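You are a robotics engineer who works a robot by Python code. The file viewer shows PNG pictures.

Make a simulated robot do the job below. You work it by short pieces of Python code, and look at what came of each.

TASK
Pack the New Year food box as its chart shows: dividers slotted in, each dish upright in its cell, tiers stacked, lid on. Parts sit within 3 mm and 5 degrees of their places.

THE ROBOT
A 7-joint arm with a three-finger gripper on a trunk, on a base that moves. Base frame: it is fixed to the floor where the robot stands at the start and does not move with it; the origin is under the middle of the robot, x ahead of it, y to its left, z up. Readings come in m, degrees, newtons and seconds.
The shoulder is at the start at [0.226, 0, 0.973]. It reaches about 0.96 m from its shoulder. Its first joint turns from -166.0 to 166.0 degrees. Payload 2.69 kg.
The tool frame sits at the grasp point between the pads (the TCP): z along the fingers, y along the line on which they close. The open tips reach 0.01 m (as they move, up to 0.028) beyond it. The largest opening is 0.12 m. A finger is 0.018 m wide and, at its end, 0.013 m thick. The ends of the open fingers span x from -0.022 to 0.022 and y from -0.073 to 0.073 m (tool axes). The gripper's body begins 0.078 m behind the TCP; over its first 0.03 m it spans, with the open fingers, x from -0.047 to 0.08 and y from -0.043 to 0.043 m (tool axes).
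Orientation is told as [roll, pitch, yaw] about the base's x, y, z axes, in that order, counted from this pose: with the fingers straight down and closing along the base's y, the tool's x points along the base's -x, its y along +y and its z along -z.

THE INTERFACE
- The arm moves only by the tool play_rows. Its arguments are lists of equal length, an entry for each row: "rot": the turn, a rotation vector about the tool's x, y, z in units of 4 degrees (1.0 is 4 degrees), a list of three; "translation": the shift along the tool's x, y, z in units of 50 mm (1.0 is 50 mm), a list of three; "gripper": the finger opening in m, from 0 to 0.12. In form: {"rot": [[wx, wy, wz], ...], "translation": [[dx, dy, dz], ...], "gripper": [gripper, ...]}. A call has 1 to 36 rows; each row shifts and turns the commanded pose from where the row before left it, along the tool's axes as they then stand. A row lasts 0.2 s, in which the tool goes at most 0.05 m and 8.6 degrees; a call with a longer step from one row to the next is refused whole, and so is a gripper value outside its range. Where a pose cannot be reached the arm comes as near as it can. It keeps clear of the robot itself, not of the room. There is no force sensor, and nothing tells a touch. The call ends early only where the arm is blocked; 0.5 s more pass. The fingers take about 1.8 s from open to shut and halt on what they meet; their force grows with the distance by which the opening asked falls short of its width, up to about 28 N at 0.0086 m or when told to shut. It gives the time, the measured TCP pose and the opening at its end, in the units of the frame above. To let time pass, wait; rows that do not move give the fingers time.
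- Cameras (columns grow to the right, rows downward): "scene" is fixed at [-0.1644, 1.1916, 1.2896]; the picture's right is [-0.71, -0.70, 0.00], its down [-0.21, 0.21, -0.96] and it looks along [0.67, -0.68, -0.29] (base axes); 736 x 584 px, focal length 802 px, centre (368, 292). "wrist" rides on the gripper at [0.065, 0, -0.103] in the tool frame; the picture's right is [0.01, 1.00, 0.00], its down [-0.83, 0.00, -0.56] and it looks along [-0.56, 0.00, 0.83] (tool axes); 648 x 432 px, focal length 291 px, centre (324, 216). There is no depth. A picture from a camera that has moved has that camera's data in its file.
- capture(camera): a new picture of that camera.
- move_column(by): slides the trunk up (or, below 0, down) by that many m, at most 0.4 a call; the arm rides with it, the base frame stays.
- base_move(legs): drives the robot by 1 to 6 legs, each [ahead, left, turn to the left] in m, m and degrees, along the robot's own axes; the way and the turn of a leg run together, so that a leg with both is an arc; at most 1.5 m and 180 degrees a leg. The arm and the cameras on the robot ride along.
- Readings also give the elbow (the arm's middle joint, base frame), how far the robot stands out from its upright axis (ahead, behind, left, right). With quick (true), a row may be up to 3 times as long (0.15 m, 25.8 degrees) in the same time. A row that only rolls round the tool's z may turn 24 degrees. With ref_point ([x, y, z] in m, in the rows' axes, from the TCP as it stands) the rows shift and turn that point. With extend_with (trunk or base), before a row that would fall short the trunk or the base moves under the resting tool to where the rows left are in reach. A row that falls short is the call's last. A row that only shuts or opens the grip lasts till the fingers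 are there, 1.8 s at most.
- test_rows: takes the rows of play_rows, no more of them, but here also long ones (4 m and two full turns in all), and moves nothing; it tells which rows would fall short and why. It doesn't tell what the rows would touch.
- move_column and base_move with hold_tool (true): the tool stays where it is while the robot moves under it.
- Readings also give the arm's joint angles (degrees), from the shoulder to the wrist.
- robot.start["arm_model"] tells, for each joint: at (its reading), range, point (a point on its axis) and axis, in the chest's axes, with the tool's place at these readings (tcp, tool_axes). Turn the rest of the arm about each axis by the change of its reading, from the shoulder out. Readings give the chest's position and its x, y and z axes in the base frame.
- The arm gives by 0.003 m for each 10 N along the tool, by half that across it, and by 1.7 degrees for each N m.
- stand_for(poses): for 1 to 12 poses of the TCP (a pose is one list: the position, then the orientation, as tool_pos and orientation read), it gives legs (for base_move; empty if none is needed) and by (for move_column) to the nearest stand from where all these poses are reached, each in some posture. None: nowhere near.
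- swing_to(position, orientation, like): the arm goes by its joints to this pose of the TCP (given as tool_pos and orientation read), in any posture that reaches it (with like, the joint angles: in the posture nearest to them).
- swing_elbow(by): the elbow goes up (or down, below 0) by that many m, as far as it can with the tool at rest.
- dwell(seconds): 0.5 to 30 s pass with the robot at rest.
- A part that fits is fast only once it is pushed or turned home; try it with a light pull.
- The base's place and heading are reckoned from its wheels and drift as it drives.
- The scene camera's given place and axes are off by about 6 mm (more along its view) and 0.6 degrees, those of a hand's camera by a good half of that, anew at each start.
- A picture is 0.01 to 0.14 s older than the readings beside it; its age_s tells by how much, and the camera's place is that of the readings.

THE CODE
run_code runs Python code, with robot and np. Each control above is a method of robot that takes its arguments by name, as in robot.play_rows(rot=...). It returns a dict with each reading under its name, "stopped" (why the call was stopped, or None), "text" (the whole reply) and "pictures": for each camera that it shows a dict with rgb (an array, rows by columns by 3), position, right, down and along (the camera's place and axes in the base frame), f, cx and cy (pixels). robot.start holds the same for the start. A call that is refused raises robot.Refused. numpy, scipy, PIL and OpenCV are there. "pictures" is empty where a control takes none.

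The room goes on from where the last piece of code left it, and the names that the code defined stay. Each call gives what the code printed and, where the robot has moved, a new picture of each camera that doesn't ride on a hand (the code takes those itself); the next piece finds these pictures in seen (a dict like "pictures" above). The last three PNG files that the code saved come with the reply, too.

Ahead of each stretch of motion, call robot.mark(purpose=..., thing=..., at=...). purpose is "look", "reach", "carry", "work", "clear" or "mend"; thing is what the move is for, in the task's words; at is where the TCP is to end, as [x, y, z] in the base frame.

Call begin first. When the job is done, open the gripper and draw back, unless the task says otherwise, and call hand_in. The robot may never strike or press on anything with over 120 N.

Request:
begin()

```text
The code runs in /workdir/runs/start0.
time: 0.0
tool_pos: [0.4719, 0.1575, 1.073]
orientation: [0.0, 0.0, 0.0]
opening: 0.1198
joint angles: [34.7, 113.6, -45.8, 115.4, -45.9, 113.9, -79.8]
elbow: [0.5048, -0.1585, 1.1411]
trunk travel left (down, up): [-0.55, 0.063]
robot x, y, heading: [-0.0006, 0.0017, -0.0]
stands out: [0.575, 0.306, 0.306, 0.306]
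chest position: [0.1263, -0.0009, 0.974]
chest axes: [[1.0, 0.0, 0.0], [0.0, 1.0, 0.0], [0.0, 0.0, 1.0]]
at 0 s; pictures: scene
```

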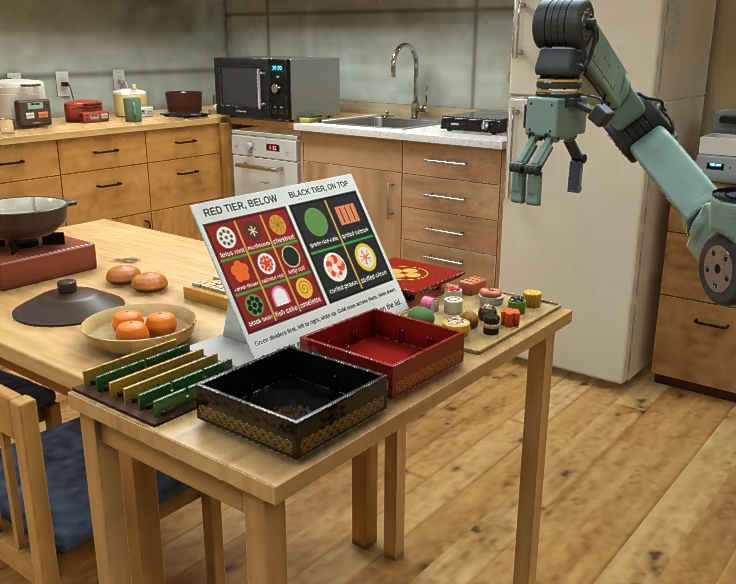

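```python
from PIL import Image
import os, json
print(robot.start.keys())
print(robot.start['arm_model'])
print(robot.start['text'])
def save(p,name,scale=1,box=None):
    im=Image.fromarray(np.asarray(p['rgb']).astype(np.uint8))
    if box: im=im.crop(box)
    if scale!=1: im=im.resize((int(im.width*scale),int(im.height*scale)),Image.LANCZOS)
    im.save(name)
w=robot.capture(camera='wrist'); print(w['text'])
pw=w['pictures']['wrist']
print({k:v for k,v in pw.items() if k!='rgb'})
save(pw,'w0.png',2)
ps=robot.start['pictures']['scene']
print({k:v for k,v in ps.items() if k!='rgb'})
save(ps,'s0a.png',4,(180,165,420,365))
save(ps,'s0b.png',5,(370,240,590,380))
```

```text
dict_keys(['stopped', 'text', 'time', 'tool_pos', 'orientation', 'opening', 'joint angles', 'elbow', 'trunk travel left (down, up)', 'robot x, y, heading', 'stands out', 'chest position', 'chest axes', 'pictures', 'arm_model'])
{'at': [34.65, 113.62, -45.82, 115.41, -45.95, 113.87, -79.79], 'range': [[-164.0, 164.0], [-66.0, 124.0], [-147.0, 147.0], [2.0, 147.0], [-164.0, 164.0], [-115.0, 115.0], [-172.0, 172.0]], 'point': [[0.1, 0.0, 0.1], [0.1, 0.0, 0.0], [0.1814, -0.0563, 0.0433], [0.3776, -0.1611, 0.1668], [0.3856, -0.0627, 0.2358], [0.3458, 0.1575, 0.335], [0.3458, 0.1575, 0.265]], 'axis': [[0.0, 0.0, -1.0], [-0.5686, -0.8226, 0.0], [0.7537, -0.521, 0.4007], [-0.6326, -0.4099, 0.6571], [-0.1625, 0.8998, 0.4049], [-0.9841, -0.1777, -0.0001], [0.0001, 0.0002, -1.0]], 'slides': [False, False, False, False, False, False, False], 'tcp': [0.3458, 0.1576, 0.0996], 'tool_axes': [[-1.0, -0.0004, -0.0001], [-0.0004, 1.0, 0.0002], [0.0001, 0.0002, -1.0]]}
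time: 0.0
tool_pos: [0.4719, 0.1575, 1.073]
orientation: [0.0, 0.0, 0.0]
opening: 0.1198
joint angles: [34.7, 113.6, -45.8, 115.4, -45.9, 113.9, -79.8]
elbow: [0.5048, -0.1585, 1.1411]
trunk travel left (down, up): [-0.55, 0.063]
robot x, y, heading: [-0.0006, 0.0017, -0.0]
stands out: [0.575, 0.306, 0.306, 0.306]
chest position: [0.1263, -0.0009, 0.974]
chest axes: [[1.0, 0.0, 0.0], [0.0, 1.0, 0.0], [0.0, 0.0, 1.0]]
taken
{'position': array([0.4072, 0.1573, 1.1746]), 'right': array([-4.9e-03,  1.0e+00, -7.0e-04]), 'down': array([0.8311, 0.0044, 0.5562]), 'along': array([ 0.5562,  0.0023, -0.8311]), 'f': 291.1, 'cx': 324.0, 'cy': 216.0, 'age_s': 0.046}
{'position': array([-0.1644,  1.1916,  1.2896]), 'right': array([-0.7121, -0.7021,  0.    ]), 'down': array([-0.2054,  0.2083, -0.9563]), 'along': array([ 0.6714, -0.6809, -0.2925]), 'f': 802.3, 'cx': 368.0, 'cy': 292.0, 'age_s': 0.026}
at 0 s; pictures: w0.png, s0a.png, s0b.png
```

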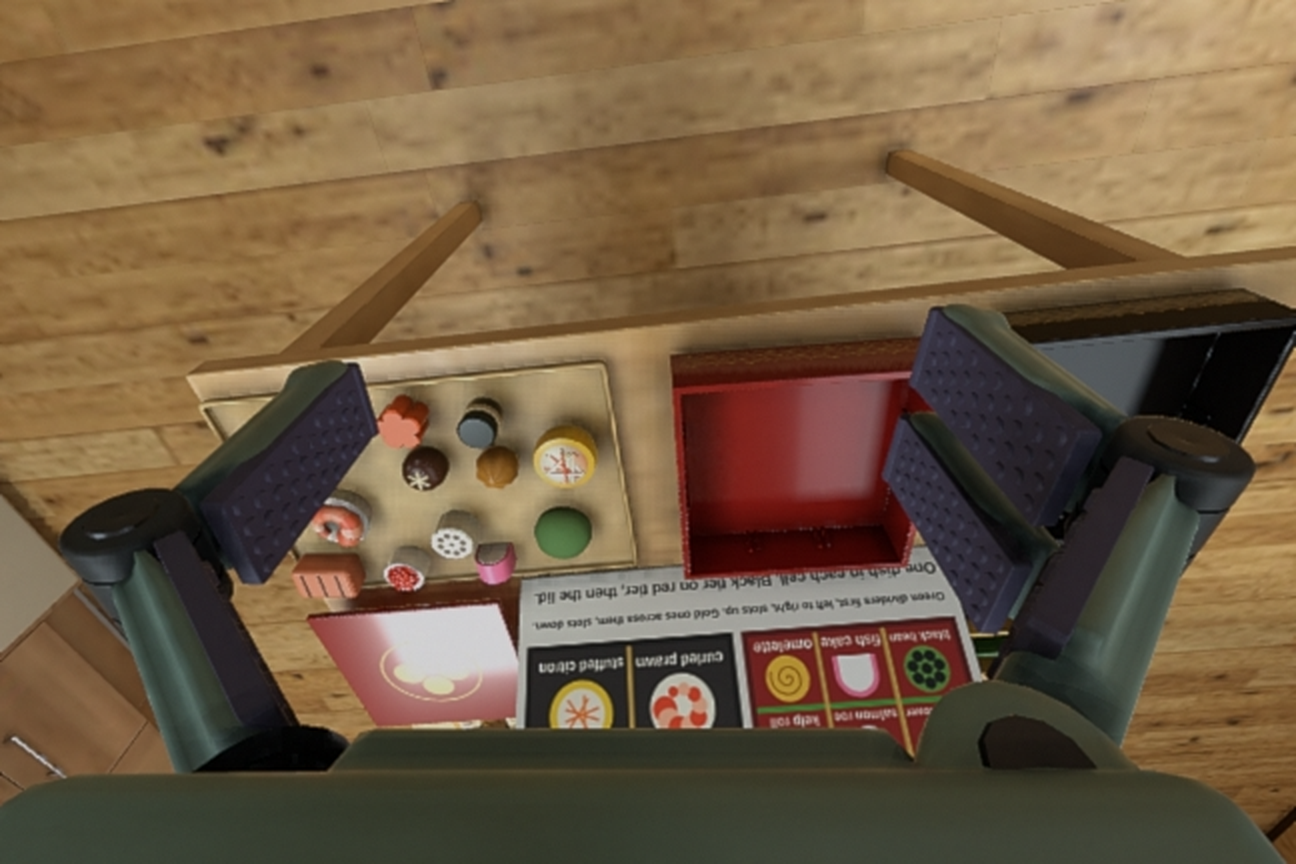

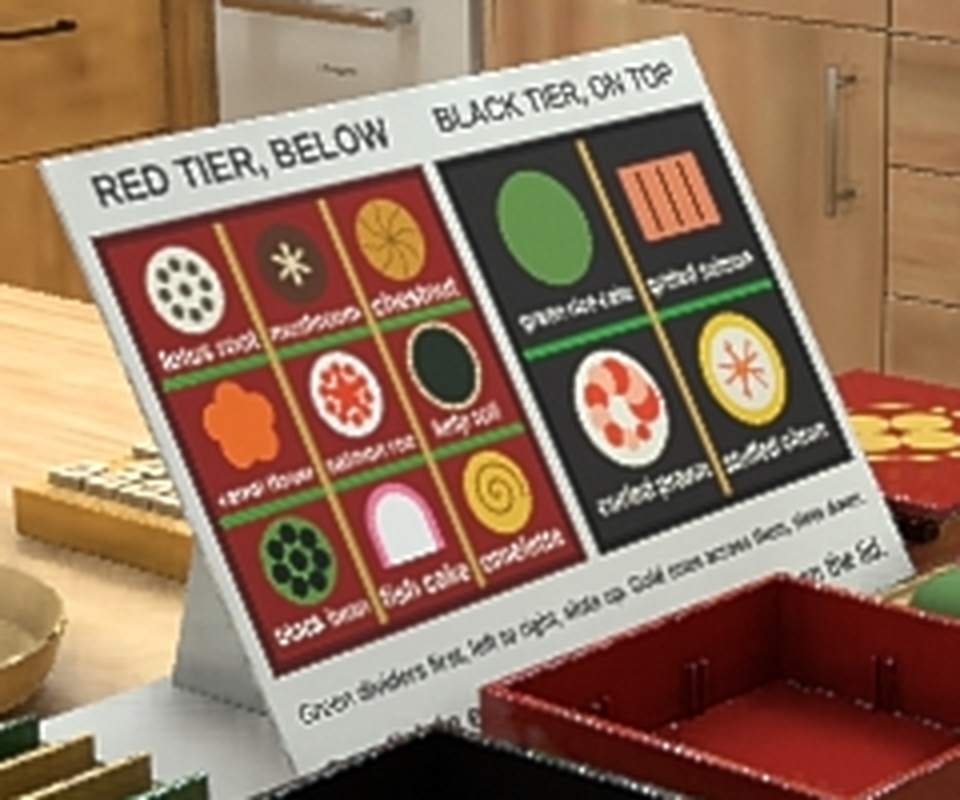

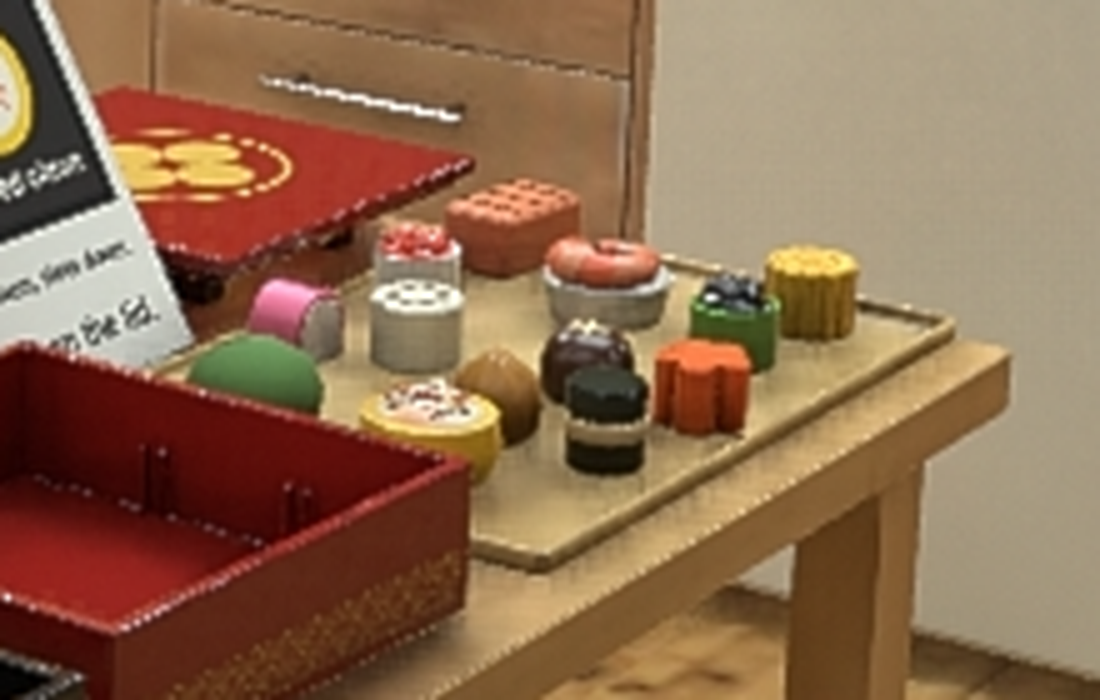

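```python
save(ps,'s0c.png',6,(60,320,260,450))
save(ps,'s0d.png',4,(180,290,480,480))
save(pw,'w0b.png',4,(80,150,400,380))
```

```text
at 0 s; pictures: s0c.png, s0d.png, w0b.png
```

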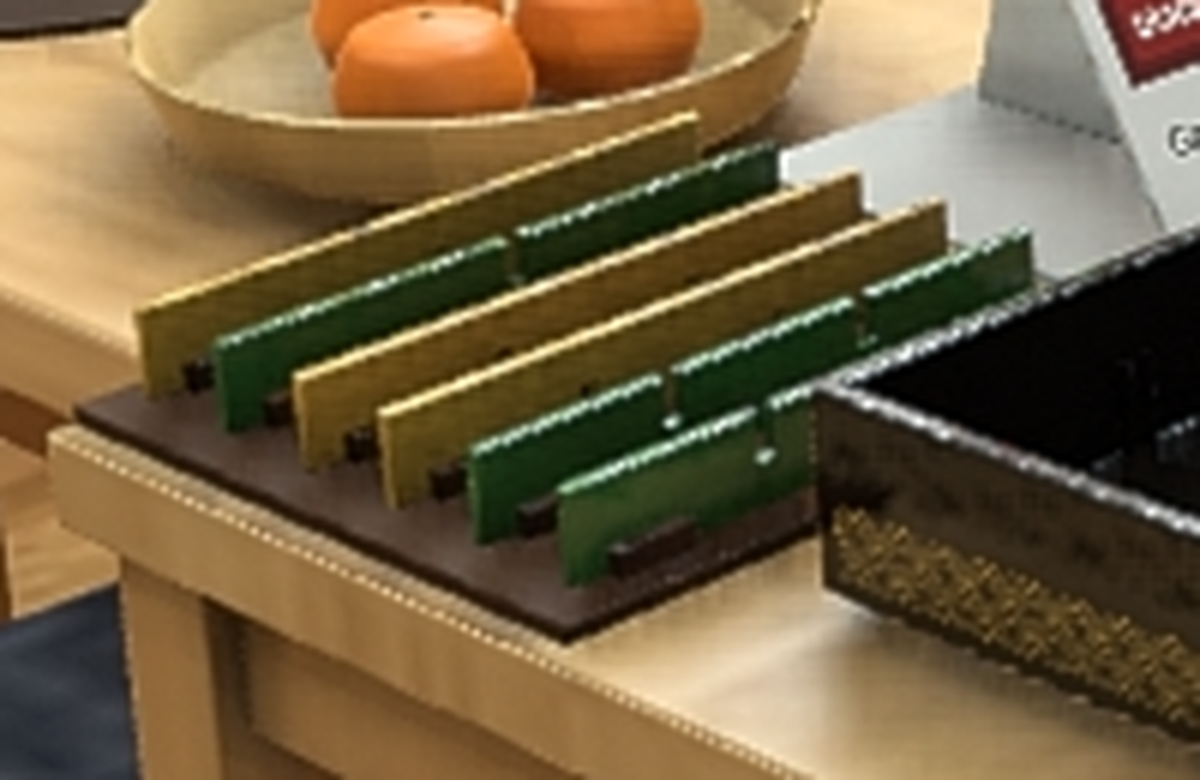

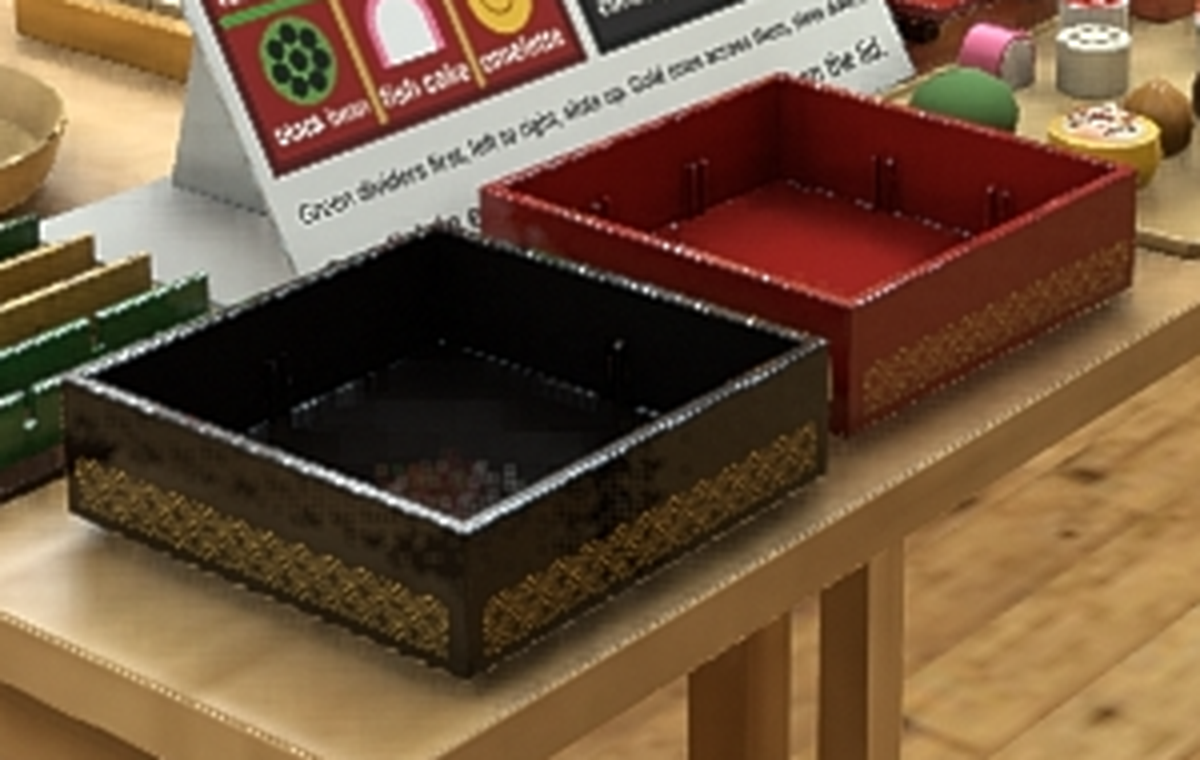

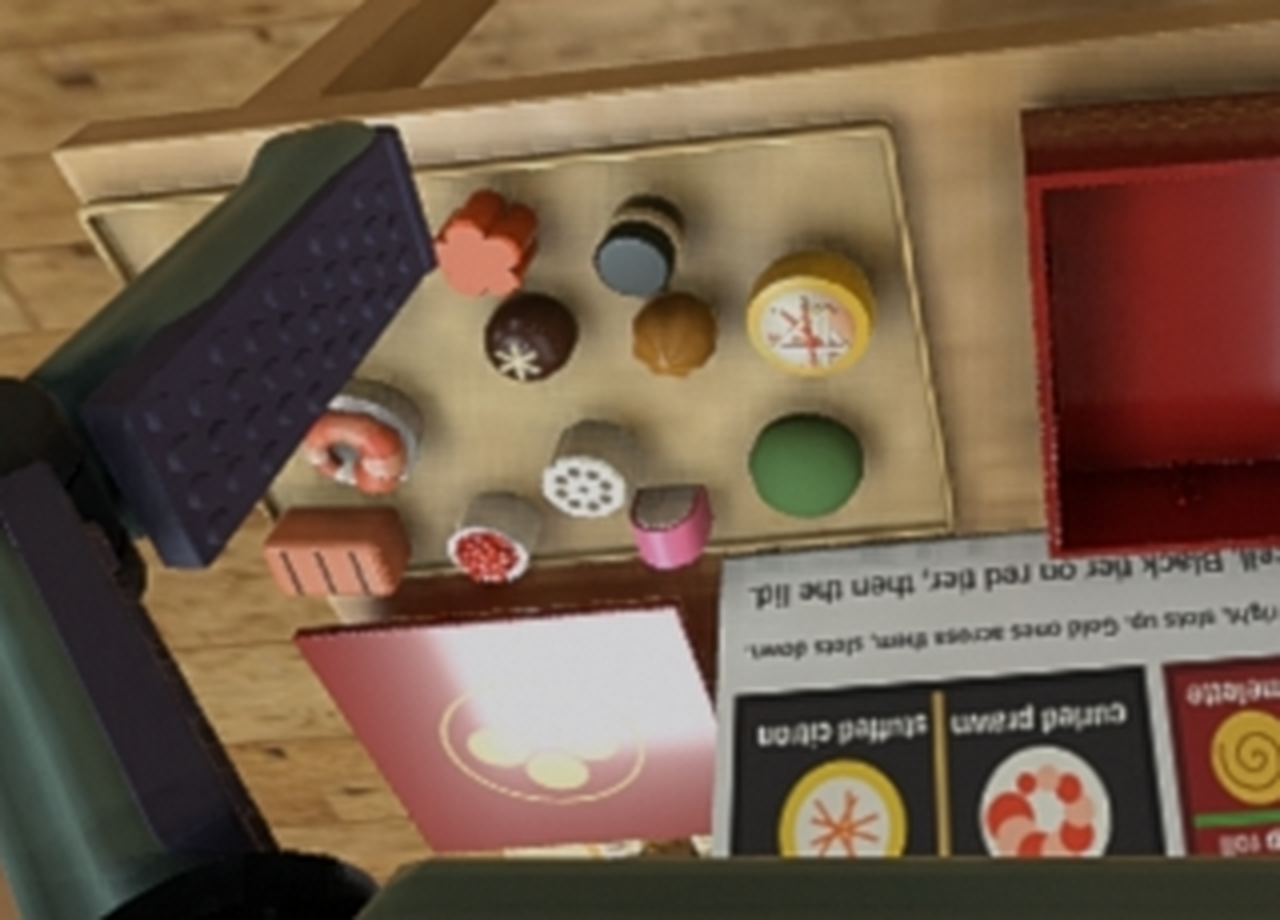

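```python
import cv2
from scipy.spatial.transform import Rotation as Rot
from scipy.optimize import least_squares
np.set_printoptions(precision=4,suppress=True,linewidth=150)
def ray(p,u,v):
    d=np.array(p['along'])+np.array(p['right'])*(u-p['cx'])/p['f']+np.array(p['down'])*(v-p['cy'])/p['f']
    return np.array(p['position']),d/np.linalg.norm(d)
def onz(p,u,v,z):
    o,d=ray(p,u,v); return o+d*(z-o[2])/d[2]
def proj(p,X):
    d=np.asarray(X,float)-np.array(p['position'])
    z=d@np.array(p['along'])
    return np.stack([p['cx']+p['f']*(d@np.array(p['right']))/z,p['cy']+p['f']*(d@np.array(p['down']))/z],-1)
def tri(*obs):
    A=np.zeros((3,3));b=np.zeros(3)
    rs=[ray(*o) for o in obs]
    for o,d in rs:
        M=np.eye(3)-np.outer(d,d);A+=M;b+=M@o
    X=np.linalg.solve(A,b)
    return X,[round(float(np.linalg.norm((np.eye(3)-np.outer(d,d))@(X-o))),4) for o,d in rs]
def sb(x,y): return (ps,370+x/5,240+y/5)
def sd(x,y): return (ps,180+x/4,290+y/4)
def wb(x,y): return (pw,80+x/4,150+y/4)
for n,a,b in [('red NR top',sd(1135,170),wb(1028,180)),('red FR top',sd(780,72),wb(1052,556)),('red NR bot',sd(1132,287),wb(1022,110)),
  ('table NR',sb(1010,352),wb(55,152)),('tray NL',sb(540,560),wb(887,123)),('tray NR',sb(955,320),wb(80,210)),
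  ('lotus top',sb(417,293),wb(584,487)),('kelp top',sb(607,380),wb(633,263)),('citron top',sb(431,404),wb(808,326)),('roe',sb(418,243),wb(487,556)),
  ('carrot',sb(702,353),wb(478,263)),('mush',sb(590,325),wb(518,362)),('salmon',sb(513,198),wb(328,573)),('lid NR',sb(472,160),wb(297,636)),
  ('black NR top',sd(828,342),(pw,1000/2,345/2)),('black NL top',sd(466,530),(pw,1298/2,310/2))]:
    print(n,*tri(a,b))
```

```text
red NR top [0.6068 0.1771 0.8302] [0.0034, 0.0034]
red FR top [0.7962 0.1936 0.8306] [0.0062, 0.0062]
red NR bot [0.6062 0.1768 0.7779] [0.0033, 0.0033]
table NR [ 0.6225 -0.1949  0.7796] [0.0008, 0.0008]
tray NL [0.612  0.1261 0.7796] [0.0043, 0.0043]
tray NR [ 0.6427 -0.1864  0.7904] [0.0016, 0.0016]
lotus top [ 0.7772 -0.0109  0.8081] [0.0056, 0.0056]
kelp top [0.6546 0.0312 0.8125] [0.0044, 0.0044]
citron top [0.6865 0.0943 0.8101] [0.0051, 0.0051]
roe [ 0.8194 -0.063   0.8091] [0.0049, 0.0049]
carrot [ 0.6555 -0.0287  0.8095] [0.0031, 0.0031]
mush [ 0.7035 -0.0236  0.8102] [0.0038, 0.0038]
salmon [ 0.8272 -0.1366  0.8121] [0.0045, 0.0045]
lid NR [ 0.8696 -0.1632  0.8146] [0.0053, 0.0053]
black NR top [0.5772 0.3935 0.8245] [0.0057, 0.0057]
black NL top [0.5558 0.584  0.8204] [0.0084, 0.0084]
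at 0 s; pictures: none, as the robot has not moved
```

```python
def sc(x,y): return (ps,60+x/6,320+y/6)
def sa(x,y): return (ps,180+x/4,165+y/4)
zt=0.775
for n,a,z in [('rack FL',sc(75,412),zt+.005),('rack NL',sc(570,635),zt+.005),('g1 L bot',sc(150,400),zt+.005),('gr1 L bot',sc(228,432),zt+.005),('g2',sc(305,472),zt+.005),('g3',sc(392,510),zt+.005),('gr2',sc(480,545),zt+.005),('gr3',sc(572,585),zt+.005),
   ('table FL',sc(50,432),zt),('table NL',(ps,276,489),zt),('chart foot R',sd(915,80),zt),('chart back L',sd(172,187),zt),('red NL top',sd(853,305),.83),('red FL top',sd(483,188),.83),('red FR',sd(780,72),.83),('red NR',sd(1135,170),.83),
   ('blk NL',sd(466,530),.83),('blk NR',sd(828,342),.83),('blk FL',sd(65,382),.83),('blk FR',sd(440,225),.83),('lid NR',sb(472,160),.8146),('lid NL',sb(218,272),.8146),('lid FR',sb(130,88),.8146)]:
    print(n,onz(*a,z))
for z in (0.805,0.81,0.815):
    print(z,onz(*sc(138,312),z),onz(*sc(697,113),z),onz(*sc(470,447),z),onz(*sc(1030,230),z))
for n,a in [('lid NR',wb(297,636)),('lid NL',wb(680,602)),('lid FR',wb(430,850))]: print(n,onz(*a,.8146))
print(onz(*wb(720,560),zt),onz(pw,928/2,548/2,zt))
# chart top
for z in (0.95,0.98,1.0,1.02): print(z,onz(*sa(40,160),z),onz(*sa(683,35),z))
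save(ps,'a.png',10,(380,245,480,315))
save(pw,'b.png',6,(140,285,280,375))
```

```text
rack FL [0.9716 0.6951 0.78  ]
rack NL [0.767  0.6733 0.78  ]
g1 L bot [0.965  0.6778 0.78  ]
gr1 L bot [0.9316 0.6734 0.78  ]
g2 [0.895  0.6717 0.78  ]
g3 [0.8589 0.6677 0.78  ]
gr2 [0.8255 0.6628 0.78  ]
gr3 [0.7901 0.6588 0.78  ]
table FL [0.9753 0.7007 0.775 ]
table NL [0.5213 0.6556 0.775 ]
chart foot R [0.8692 0.0248 0.775 ]
chart back L [1.0091 0.3845 0.775 ]
red NL top [0.5955 0.3668 0.83  ]
red FL top [0.791  0.3812 0.83  ]
red FR [0.8108 0.1843 0.83  ]
red NR [0.6125 0.1744 0.83  ]
blk NL [0.5551 0.5921 0.83  ]
blk NR [0.5779 0.3993 0.83  ]
blk FL [0.7457 0.6155 0.83  ]
blk FR [0.7708 0.4214 0.83  ]
lid NR [ 0.8804 -0.1706  0.8146]
lid NL [0.8493 0.0334 0.8146]
lid FR [ 1.0734 -0.1576  0.8146]
0.805 [0.9649 0.6784 0.805 ] [0.9899 0.4948 0.805 ] [0.8278 0.6619 0.805 ] [0.8469 0.4816 0.805 ]
0.81 [0.9533 0.6837 0.81  ] [0.978 0.502 0.81 ] [0.8175 0.6673 0.81  ] [0.8365 0.489  0.81  ]
0.815 [0.9416 0.689  0.815 ] [0.9661 0.5092 0.815 ] [0.8073 0.6728 0.815 ] [0.826  0.4963 0.815 ]
lid NR [ 0.8618 -0.1621  0.8146]
lid NL [0.8367 0.0225 0.8146]
lid FR [ 1.0455 -0.1462  0.8146]
[0.8526 0.0319 0.775 ] [0.8061 0.4258 0.775 ]
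0.95 [1.3675 0.2064 0.95  ] [ 1.4422 -0.3691  0.95  ]
0.98 [1.2322 0.2934 0.98  ] [ 1.3003 -0.2313  0.98  ]
1.0 [1.142  0.3515 1.    ] [ 1.2057 -0.1393  1.    ]
1.02 [1.0517 0.4095 1.02  ] [ 1.1111 -0.0474  1.02  ]
at 0 s; pictures: a.png, b.png
```

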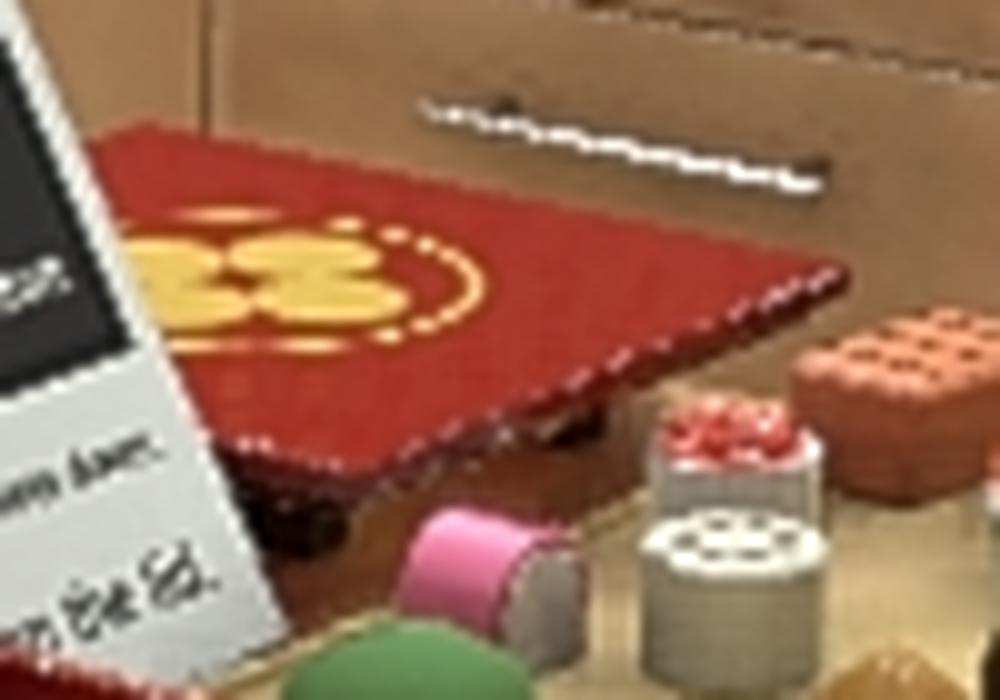

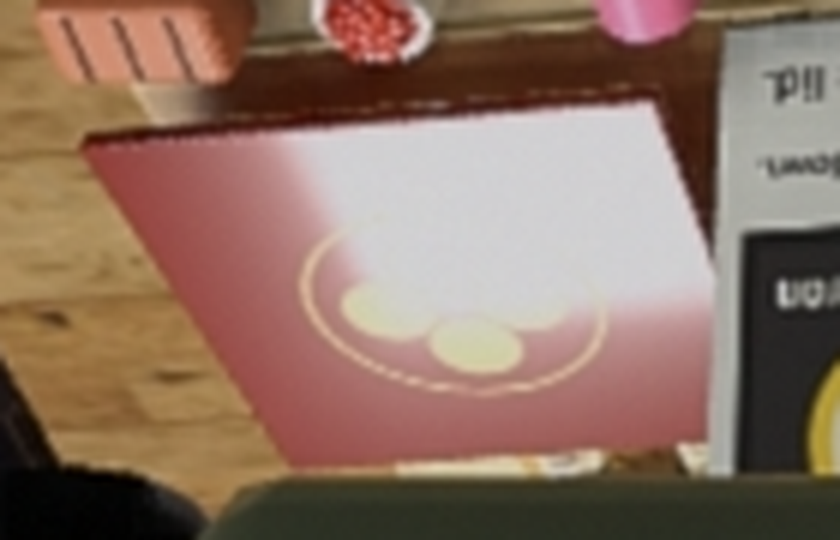

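```python
am=robot.start['arm_model']
Q0=np.array(am['at']);RNG=np.array(am['range']);PT=np.array(am['point']);AX=np.array(am['axis']);AX=AX/np.linalg.norm(AX,axis=1)[:,None]
R0=np.diag([-1.,1,-1])
def oriR(o): return Rot.from_euler('xyz',o,degrees=True).as_matrix()@R0
def Rori(R): return Rot.from_matrix(R@R0.T).as_euler('xyz',degrees=True)
def fk(q,full=False):
    R=np.eye(3);t=np.zeros(3);pts=[];axs=[]
    for i in range(7):
        pts.append(R@PT[i]+t);axs.append(R@AX[i])
        Ri=Rot.from_rotvec(AX[i]*np.radians(q[i]-Q0[i])).as_matrix()
        t=t+R@(PT[i]-Ri@PT[i]);R=R@Ri
    p=R@np.array(am['tcp'])+t;Rt=R@np.array(am['tool_axes']).T
    return (p,Rt,np.array(pts),np.array(axs)) if full else (p,Rt)
def ik(p,R,q,it=150):
    q=np.array(q,float);mid=RNG.mean(1);half=(RNG[:,1]-RNG[:,0])/2
    for k in range(it):
        pp,RR,pts,axs=fk(q,True)
        e=np.r_[p-pp,0.3*Rot.from_matrix(R@RR.T).as_rotvec()]
        J=np.vstack([np.cross(axs,pp-pts).T,0.3*axs.T])
        Jp=J.T@np.linalg.inv(J@J.T+1e-4*np.eye(6))
        g=-((q-mid)/half)**7*0.1*(k<it-20)
        dq=Jp@e+(np.eye(7)-Jp@J)@g
        dq*=min(1,0.2/(np.abs(dq).max()+1e-9))
        q=np.clip(q+np.degrees(dq),RNG[:,0],RNG[:,1])
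    return q,np.linalg.norm(e),np.min(np.minimum(q-RNG[:,0],RNG[:,1]-q))
print(np.linalg.norm(PT[3]-PT[1]),np.linalg.norm(PT[5]-PT[3]))
Y=5.7
poses={'div far+':([.965,.585,.80],[0,0,Y+90]),'div far-':([.965,.585,.80],[0,0,Y-90]),'red near':([.64,.28,.80],[0,0,Y]),'red near+':([.66,.28,.90],[0,0,Y+90]),'red near-':([.66,.28,.90],[0,0,Y-90]),'red hi':([.64,.28,.95],[0,0,Y]),'blk':([.62,.55,.80],[0,0,Y]),
 'omel':([.70,-.15,.80],[0,0,Y]),'salm':([.83,-.135,.80],[0,0,Y]),'lid':([.87,-.07,.81],[0,-70,Y]),'lidset':([.59,.27,.885],[0,-70,Y])}
for bx,by,hd,cz in [(0.12,0.24,0,1.03),(0.16,0.24,0,1.03),(0.16,0.24,0,0.974),(0.16,0.24,0,0.9)]:
    Rb=Rot.from_euler('z',hd,degrees=True).as_matrix();c=np.array([bx,by,cz])+Rb@np.array([0.127,-0.0026,0])
    print('base',bx,by,hd,cz)
    for n,(p,o) in poses.items():
        q,e,m=ik(Rb.T@(np.array(p)-c),Rb.T@oriR(o),Q0)
        print('  ',n,q.round(0),round(e,4),round(m,1))
print(robot.stand_for(poses=[list(p)+list(o) for n,(p,o) in poses.items() if 'lid' not in n]))
```

```text
0.3617142656849464 0.3616744945389431
base 0.12 0.24 0 1.03
   div far+ [ -12.   90.  -90.   35.  -90.   90. -172.] 0.2983 0.0
   div far- [-12.  92. -95.  34. -85.  89. -49.] 0.0 26.2
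   red near [  63.   97.  -91.  143.  -87.   84. -106.] 0.0 4.1
   red near+ [  53.   76.  -63.  136.  -80.  115. -172.] 0.1144 0.0
   red near- [ 63. 103. -75. 136. -70.  90. -21.] 0.0 10.6
   red hi [  65.  106.  -66.  136.  -62.   95. -110.] 0.0 10.9
   blk [ 12.  97. -93. 121. -86.  84. -77.] 0.0 25.8
   omel [  97.   91.  -90.   98.  -89.   90. -172.] 0.0639 0.0
   salm [  76.   91.  -90.   76.  -89.   90. -172.] 0.0692 0.0
   lid [ 103.   85. -107.  110. -137.    7. -143.] 0.0 26.6
   lidset [ 164.  109. -112.  147. -151.    5. -146.] 0.416 0.0
base 0.16 0.24 0 1.03
   div far+ [  -4.   90.  -90.   54.  -90.   90. -172.] 0.2399 0.0
   div far- [ -4.  94. -96.  54. -84.  87. -38.] 0.0 27.7
   red near [  65.   97.  -91.  147.  -87.   83. -102.] 0.0227 0.0
   red near+ [  54.   75.  -61.  143.  -75.  115. -172.] 0.0835 0.0
   red near- [ 66. 103. -72. 143. -68.  90. -17.] 0.0 4.1
   red hi [  67.  105.  -62.  142.  -58.   94. -106.] 0.0 4.8
   blk [ 10.  97. -93. 126. -86.  84. -70.] 0.0 21.0
   omel [ 103.   91.  -90.  104.  -89.   90. -172.] 0.0664 0.0
   salm [  83.   91.  -90.   85.  -89.   90. -172.] 0.0592 0.0
   lid [ 109.   86. -109.  115. -138.    6. -143.] 0.0 26.3
   lidset [ 164.  113. -104.  147. -137.   -3. -156.] 0.3908 0.0
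base 0.16 0.24 0 0.974
   div far+ [  -5.   94.  -86.   53.  -89.   95. -172.] 0.2425 0.0
   div far- [ -5.  98. -95.  52. -80.  91. -39.] 0.0 24.0
   red near [  66.  100.  -79.  147.  -75.   87. -103.] 0.0118 0.0
   red near+ [  51.   81.  -53.  138.  -66.  115. -172.] 0.0749 0.0
   red near- [ 66. 106. -63. 139. -59.  94. -18.] 0.0 8.3
   red hi [  67.  109.  -54.  136.  -51.   99. -107.] 0.0 10.5
   blk [ 10. 101. -85. 125. -79.  88. -71.] 0.0 21.9
   omel [ 102.   89.  -80.  103.  -89.  100. -172.] 0.0658 0.0
   salm [  82.   92.  -83.   84.  -89.   97. -172.] 0.06 0.0
   lid [ 109.   94. -106.  118. -133.    6. -139.] 0.0 28.7
   lidset [ -50.  -66.  -57.  147. -164.   24. -172.] 0.7531 0.0
base 0.16 0.24 0 0.9
   div far+ [  -7.   99.  -82.   47.  -89.  102. -172.] 0.2537 0.0
   div far- [ -7. 104. -94.  47. -77.  97. -41.] 0.0 18.5
   red near [  67.  104.  -65.  144.  -62.   93. -105.] 0.0 3.1
   red near+ [  48.   90.  -44.  130.  -56.  115. -172.] 0.0767 0.0
   red near- [ 66. 111. -54. 131. -50. 100. -20.] 0.0 12.9
   red hi [  67.  114.  -47.  127.  -43.  105. -109.] 0.0 10.1
   blk [ 11. 105. -76. 122. -70.  93. -72.] 0.0 18.7
   omel [  99.   89.  -69.  100.  -87.  111. -172.] 0.064 0.0
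   salm [  80.   94.  -75.   81.  -88.  106. -172.] 0.0635 0.0
   lid [ 109.  107. -102.  120. -126.    2. -134.] 0.0 16.7
   lidset [ 153.  -20.   -2.  147.  -21.  115. -172.] 0.35 0.0
{'stopped': None, 'text': 'legs: [[0.3, 0.3, 0.0], [0.0, 0.0, 15.0]]\nby: -0.2', 'legs': [[0.3, 0.3, 0.0], [0.0, 0.0, 15.0]], 'by': -0.2, 'pictures': {}}
at 0 s; pictures: scene
```

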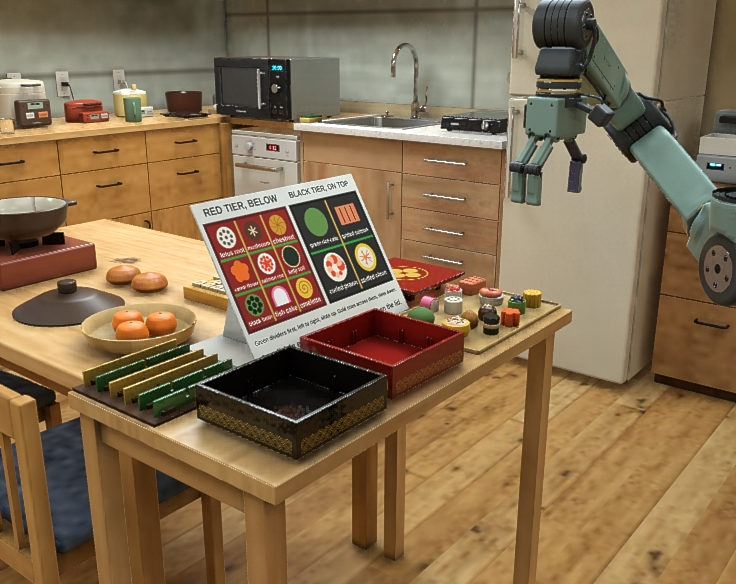

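```python
LOG=[]
def snap(name=None,scale=2,box=None):
    w=robot.capture(camera='wrist');p=w['pictures']['wrist']
    p=dict(p);p['tp']=np.array(ST['tool_pos']);p['to']=np.array(ST['orientation']);p['open']=ST['opening']
    LOG.append(p)
    if name: save(p,name,scale,box)
    print('pic',len(LOG)-1,p['position'])
    return p
robot.mark(purpose='reach',thing='green divider',at=[0.577,0.47,1.073])
ST=robot.base_move(legs=[[0.105,0.31,0]]);print(ST['text'])
p=snap('w.png')
print(robot.capture(camera='wrist').keys())
```

```text
time: 3.2
tool_pos: [0.577, 0.4639, 1.0728]
orientation: [0.0, 0.0, -0.3]
opening: 0.1198
joint angles: [34.7, 113.6, -45.8, 115.4, -45.9, 113.9, -79.8]
elbow: [0.6073, 0.1409, 1.1402]
trunk travel left (down, up): [-0.55, 0.063]
robot x, y, heading: [0.1039, 0.3087, -0.2]
stands out: [0.575, 0.306, 0.306, 0.306]
chest position: [0.2307, 0.3078, 0.9736]
chest axes: [[1.0, -0.0031, 0.0001], [0.0031, 1.0, -0.0002], [-0.0001, 0.0002, 1.0]]
pic 0 [0.5131 0.4647 1.1751]
dict_keys(['stopped', 'text', 'taken', 'pictures'])
at 3 s; pictures: scene, w.png
```

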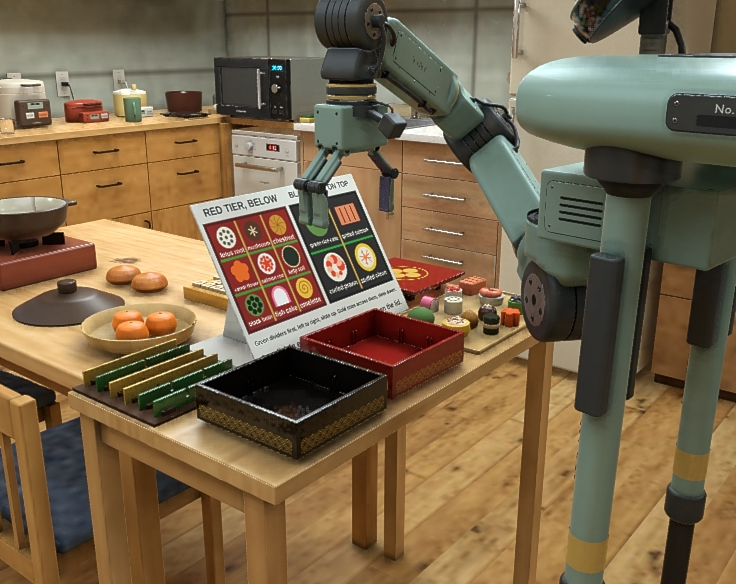

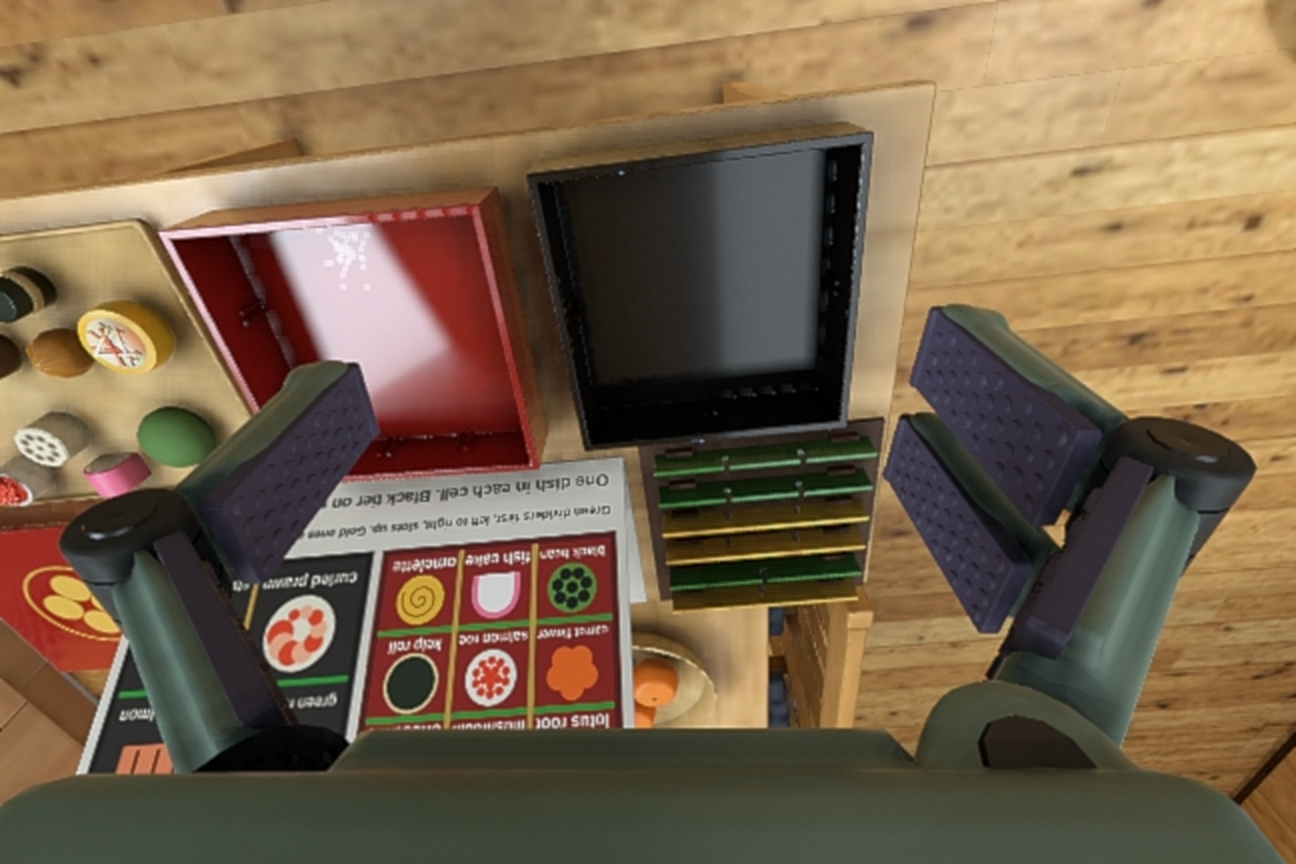

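```python
from scipy.ndimage import map_coordinates, gaussian_filter1d
def edge_pts(p,a,b,n=30,w=4,ch=None,sign=0,avg=1):
    im=np.asarray(p['rgb']).astype(float)
    a=np.array(a,float);b=np.array(b,float);t=(b-a)/np.linalg.norm(b-a);nn=np.array([-t[1],t[0]])
    s=np.arange(-w,w+.01,.1);out=[]
    for f in np.linspace(0,1,n):
        c=a+(b-a)*f;pr=0
        for k in range(-avg,avg+1):
            P=c+k*t+s[:,None]*nn
            pr=pr+np.stack([map_coordinates(im[...,i],[P[:,1]-.5,P[:,0]-.5],order=1,mode='nearest') for i in range(3)],1)
        g=gaussian_filter1d(pr,6,axis=0,order=1,mode='nearest')
        m=np.linalg.norm(g,axis=1) if ch is None else g@np.array(ch,float)
        i=np.argmax(m);out.append(c+s[i]*nn)
    return np.array(out)
E=edge_pts(LOG[0],(5,99),(465,41),24,5);c=np.polyfit(E[:,0],E[:,1],1);print((E[:,1]-np.polyval(c,E[:,0])).round(2))
E=edge_pts(pw,(190,172),(640,123),24,5);c=np.polyfit(E[:,0],E[:,1],1);print((E[:,1]-np.polyval(c,E[:,0])).round(2))
save(LOG[0],'a.png',8,(305,195,455,315))
save(LOG[0],'b.png',5,(70,80,290,250))
im=np.asarray(LOG[0]['rgb']).astype(float)/255
save({'rgb':255*im**0.5},'c.png',5,(250,50,460,240))
print(np.array(LOG[0]['right']),LOG[0]['down'],LOG[0]['along'],ST['tool_pos'],ST['orientation'])
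print(robot.capture(camera='wrist')['pictures']['wrist']['position'])
```

```text
[-0.35 -0.2  -0.16  0.19  0.03  0.48  0.43  0.57  0.62  0.66  0.2  -0.66 -0.01 -0.47  0.28 -2.5   0.77 -0.39 -0.85 -0.4  -1.77  1.4   0.74  1.39]
[ 2.44  2.56 -2.65 -2.42 -2.3  -1.97 -1.75  3.31  3.33  3.56 -0.95 -1.02 -0.7  -0.57 -0.45 -0.32 -0.1   0.13  0.25  0.38 -4.43  0.93  1.25  1.48]
[-0.0025  1.      0.0013] [0.8313 0.0013 0.5558] [ 0.5558  0.0024 -0.8313] [0.577, 0.4639, 1.0728] [0.0, 0.0, -0.3]
[0.5131 0.4647 1.1751]
at 3 s; pictures: a.png, b.png, c.png
```

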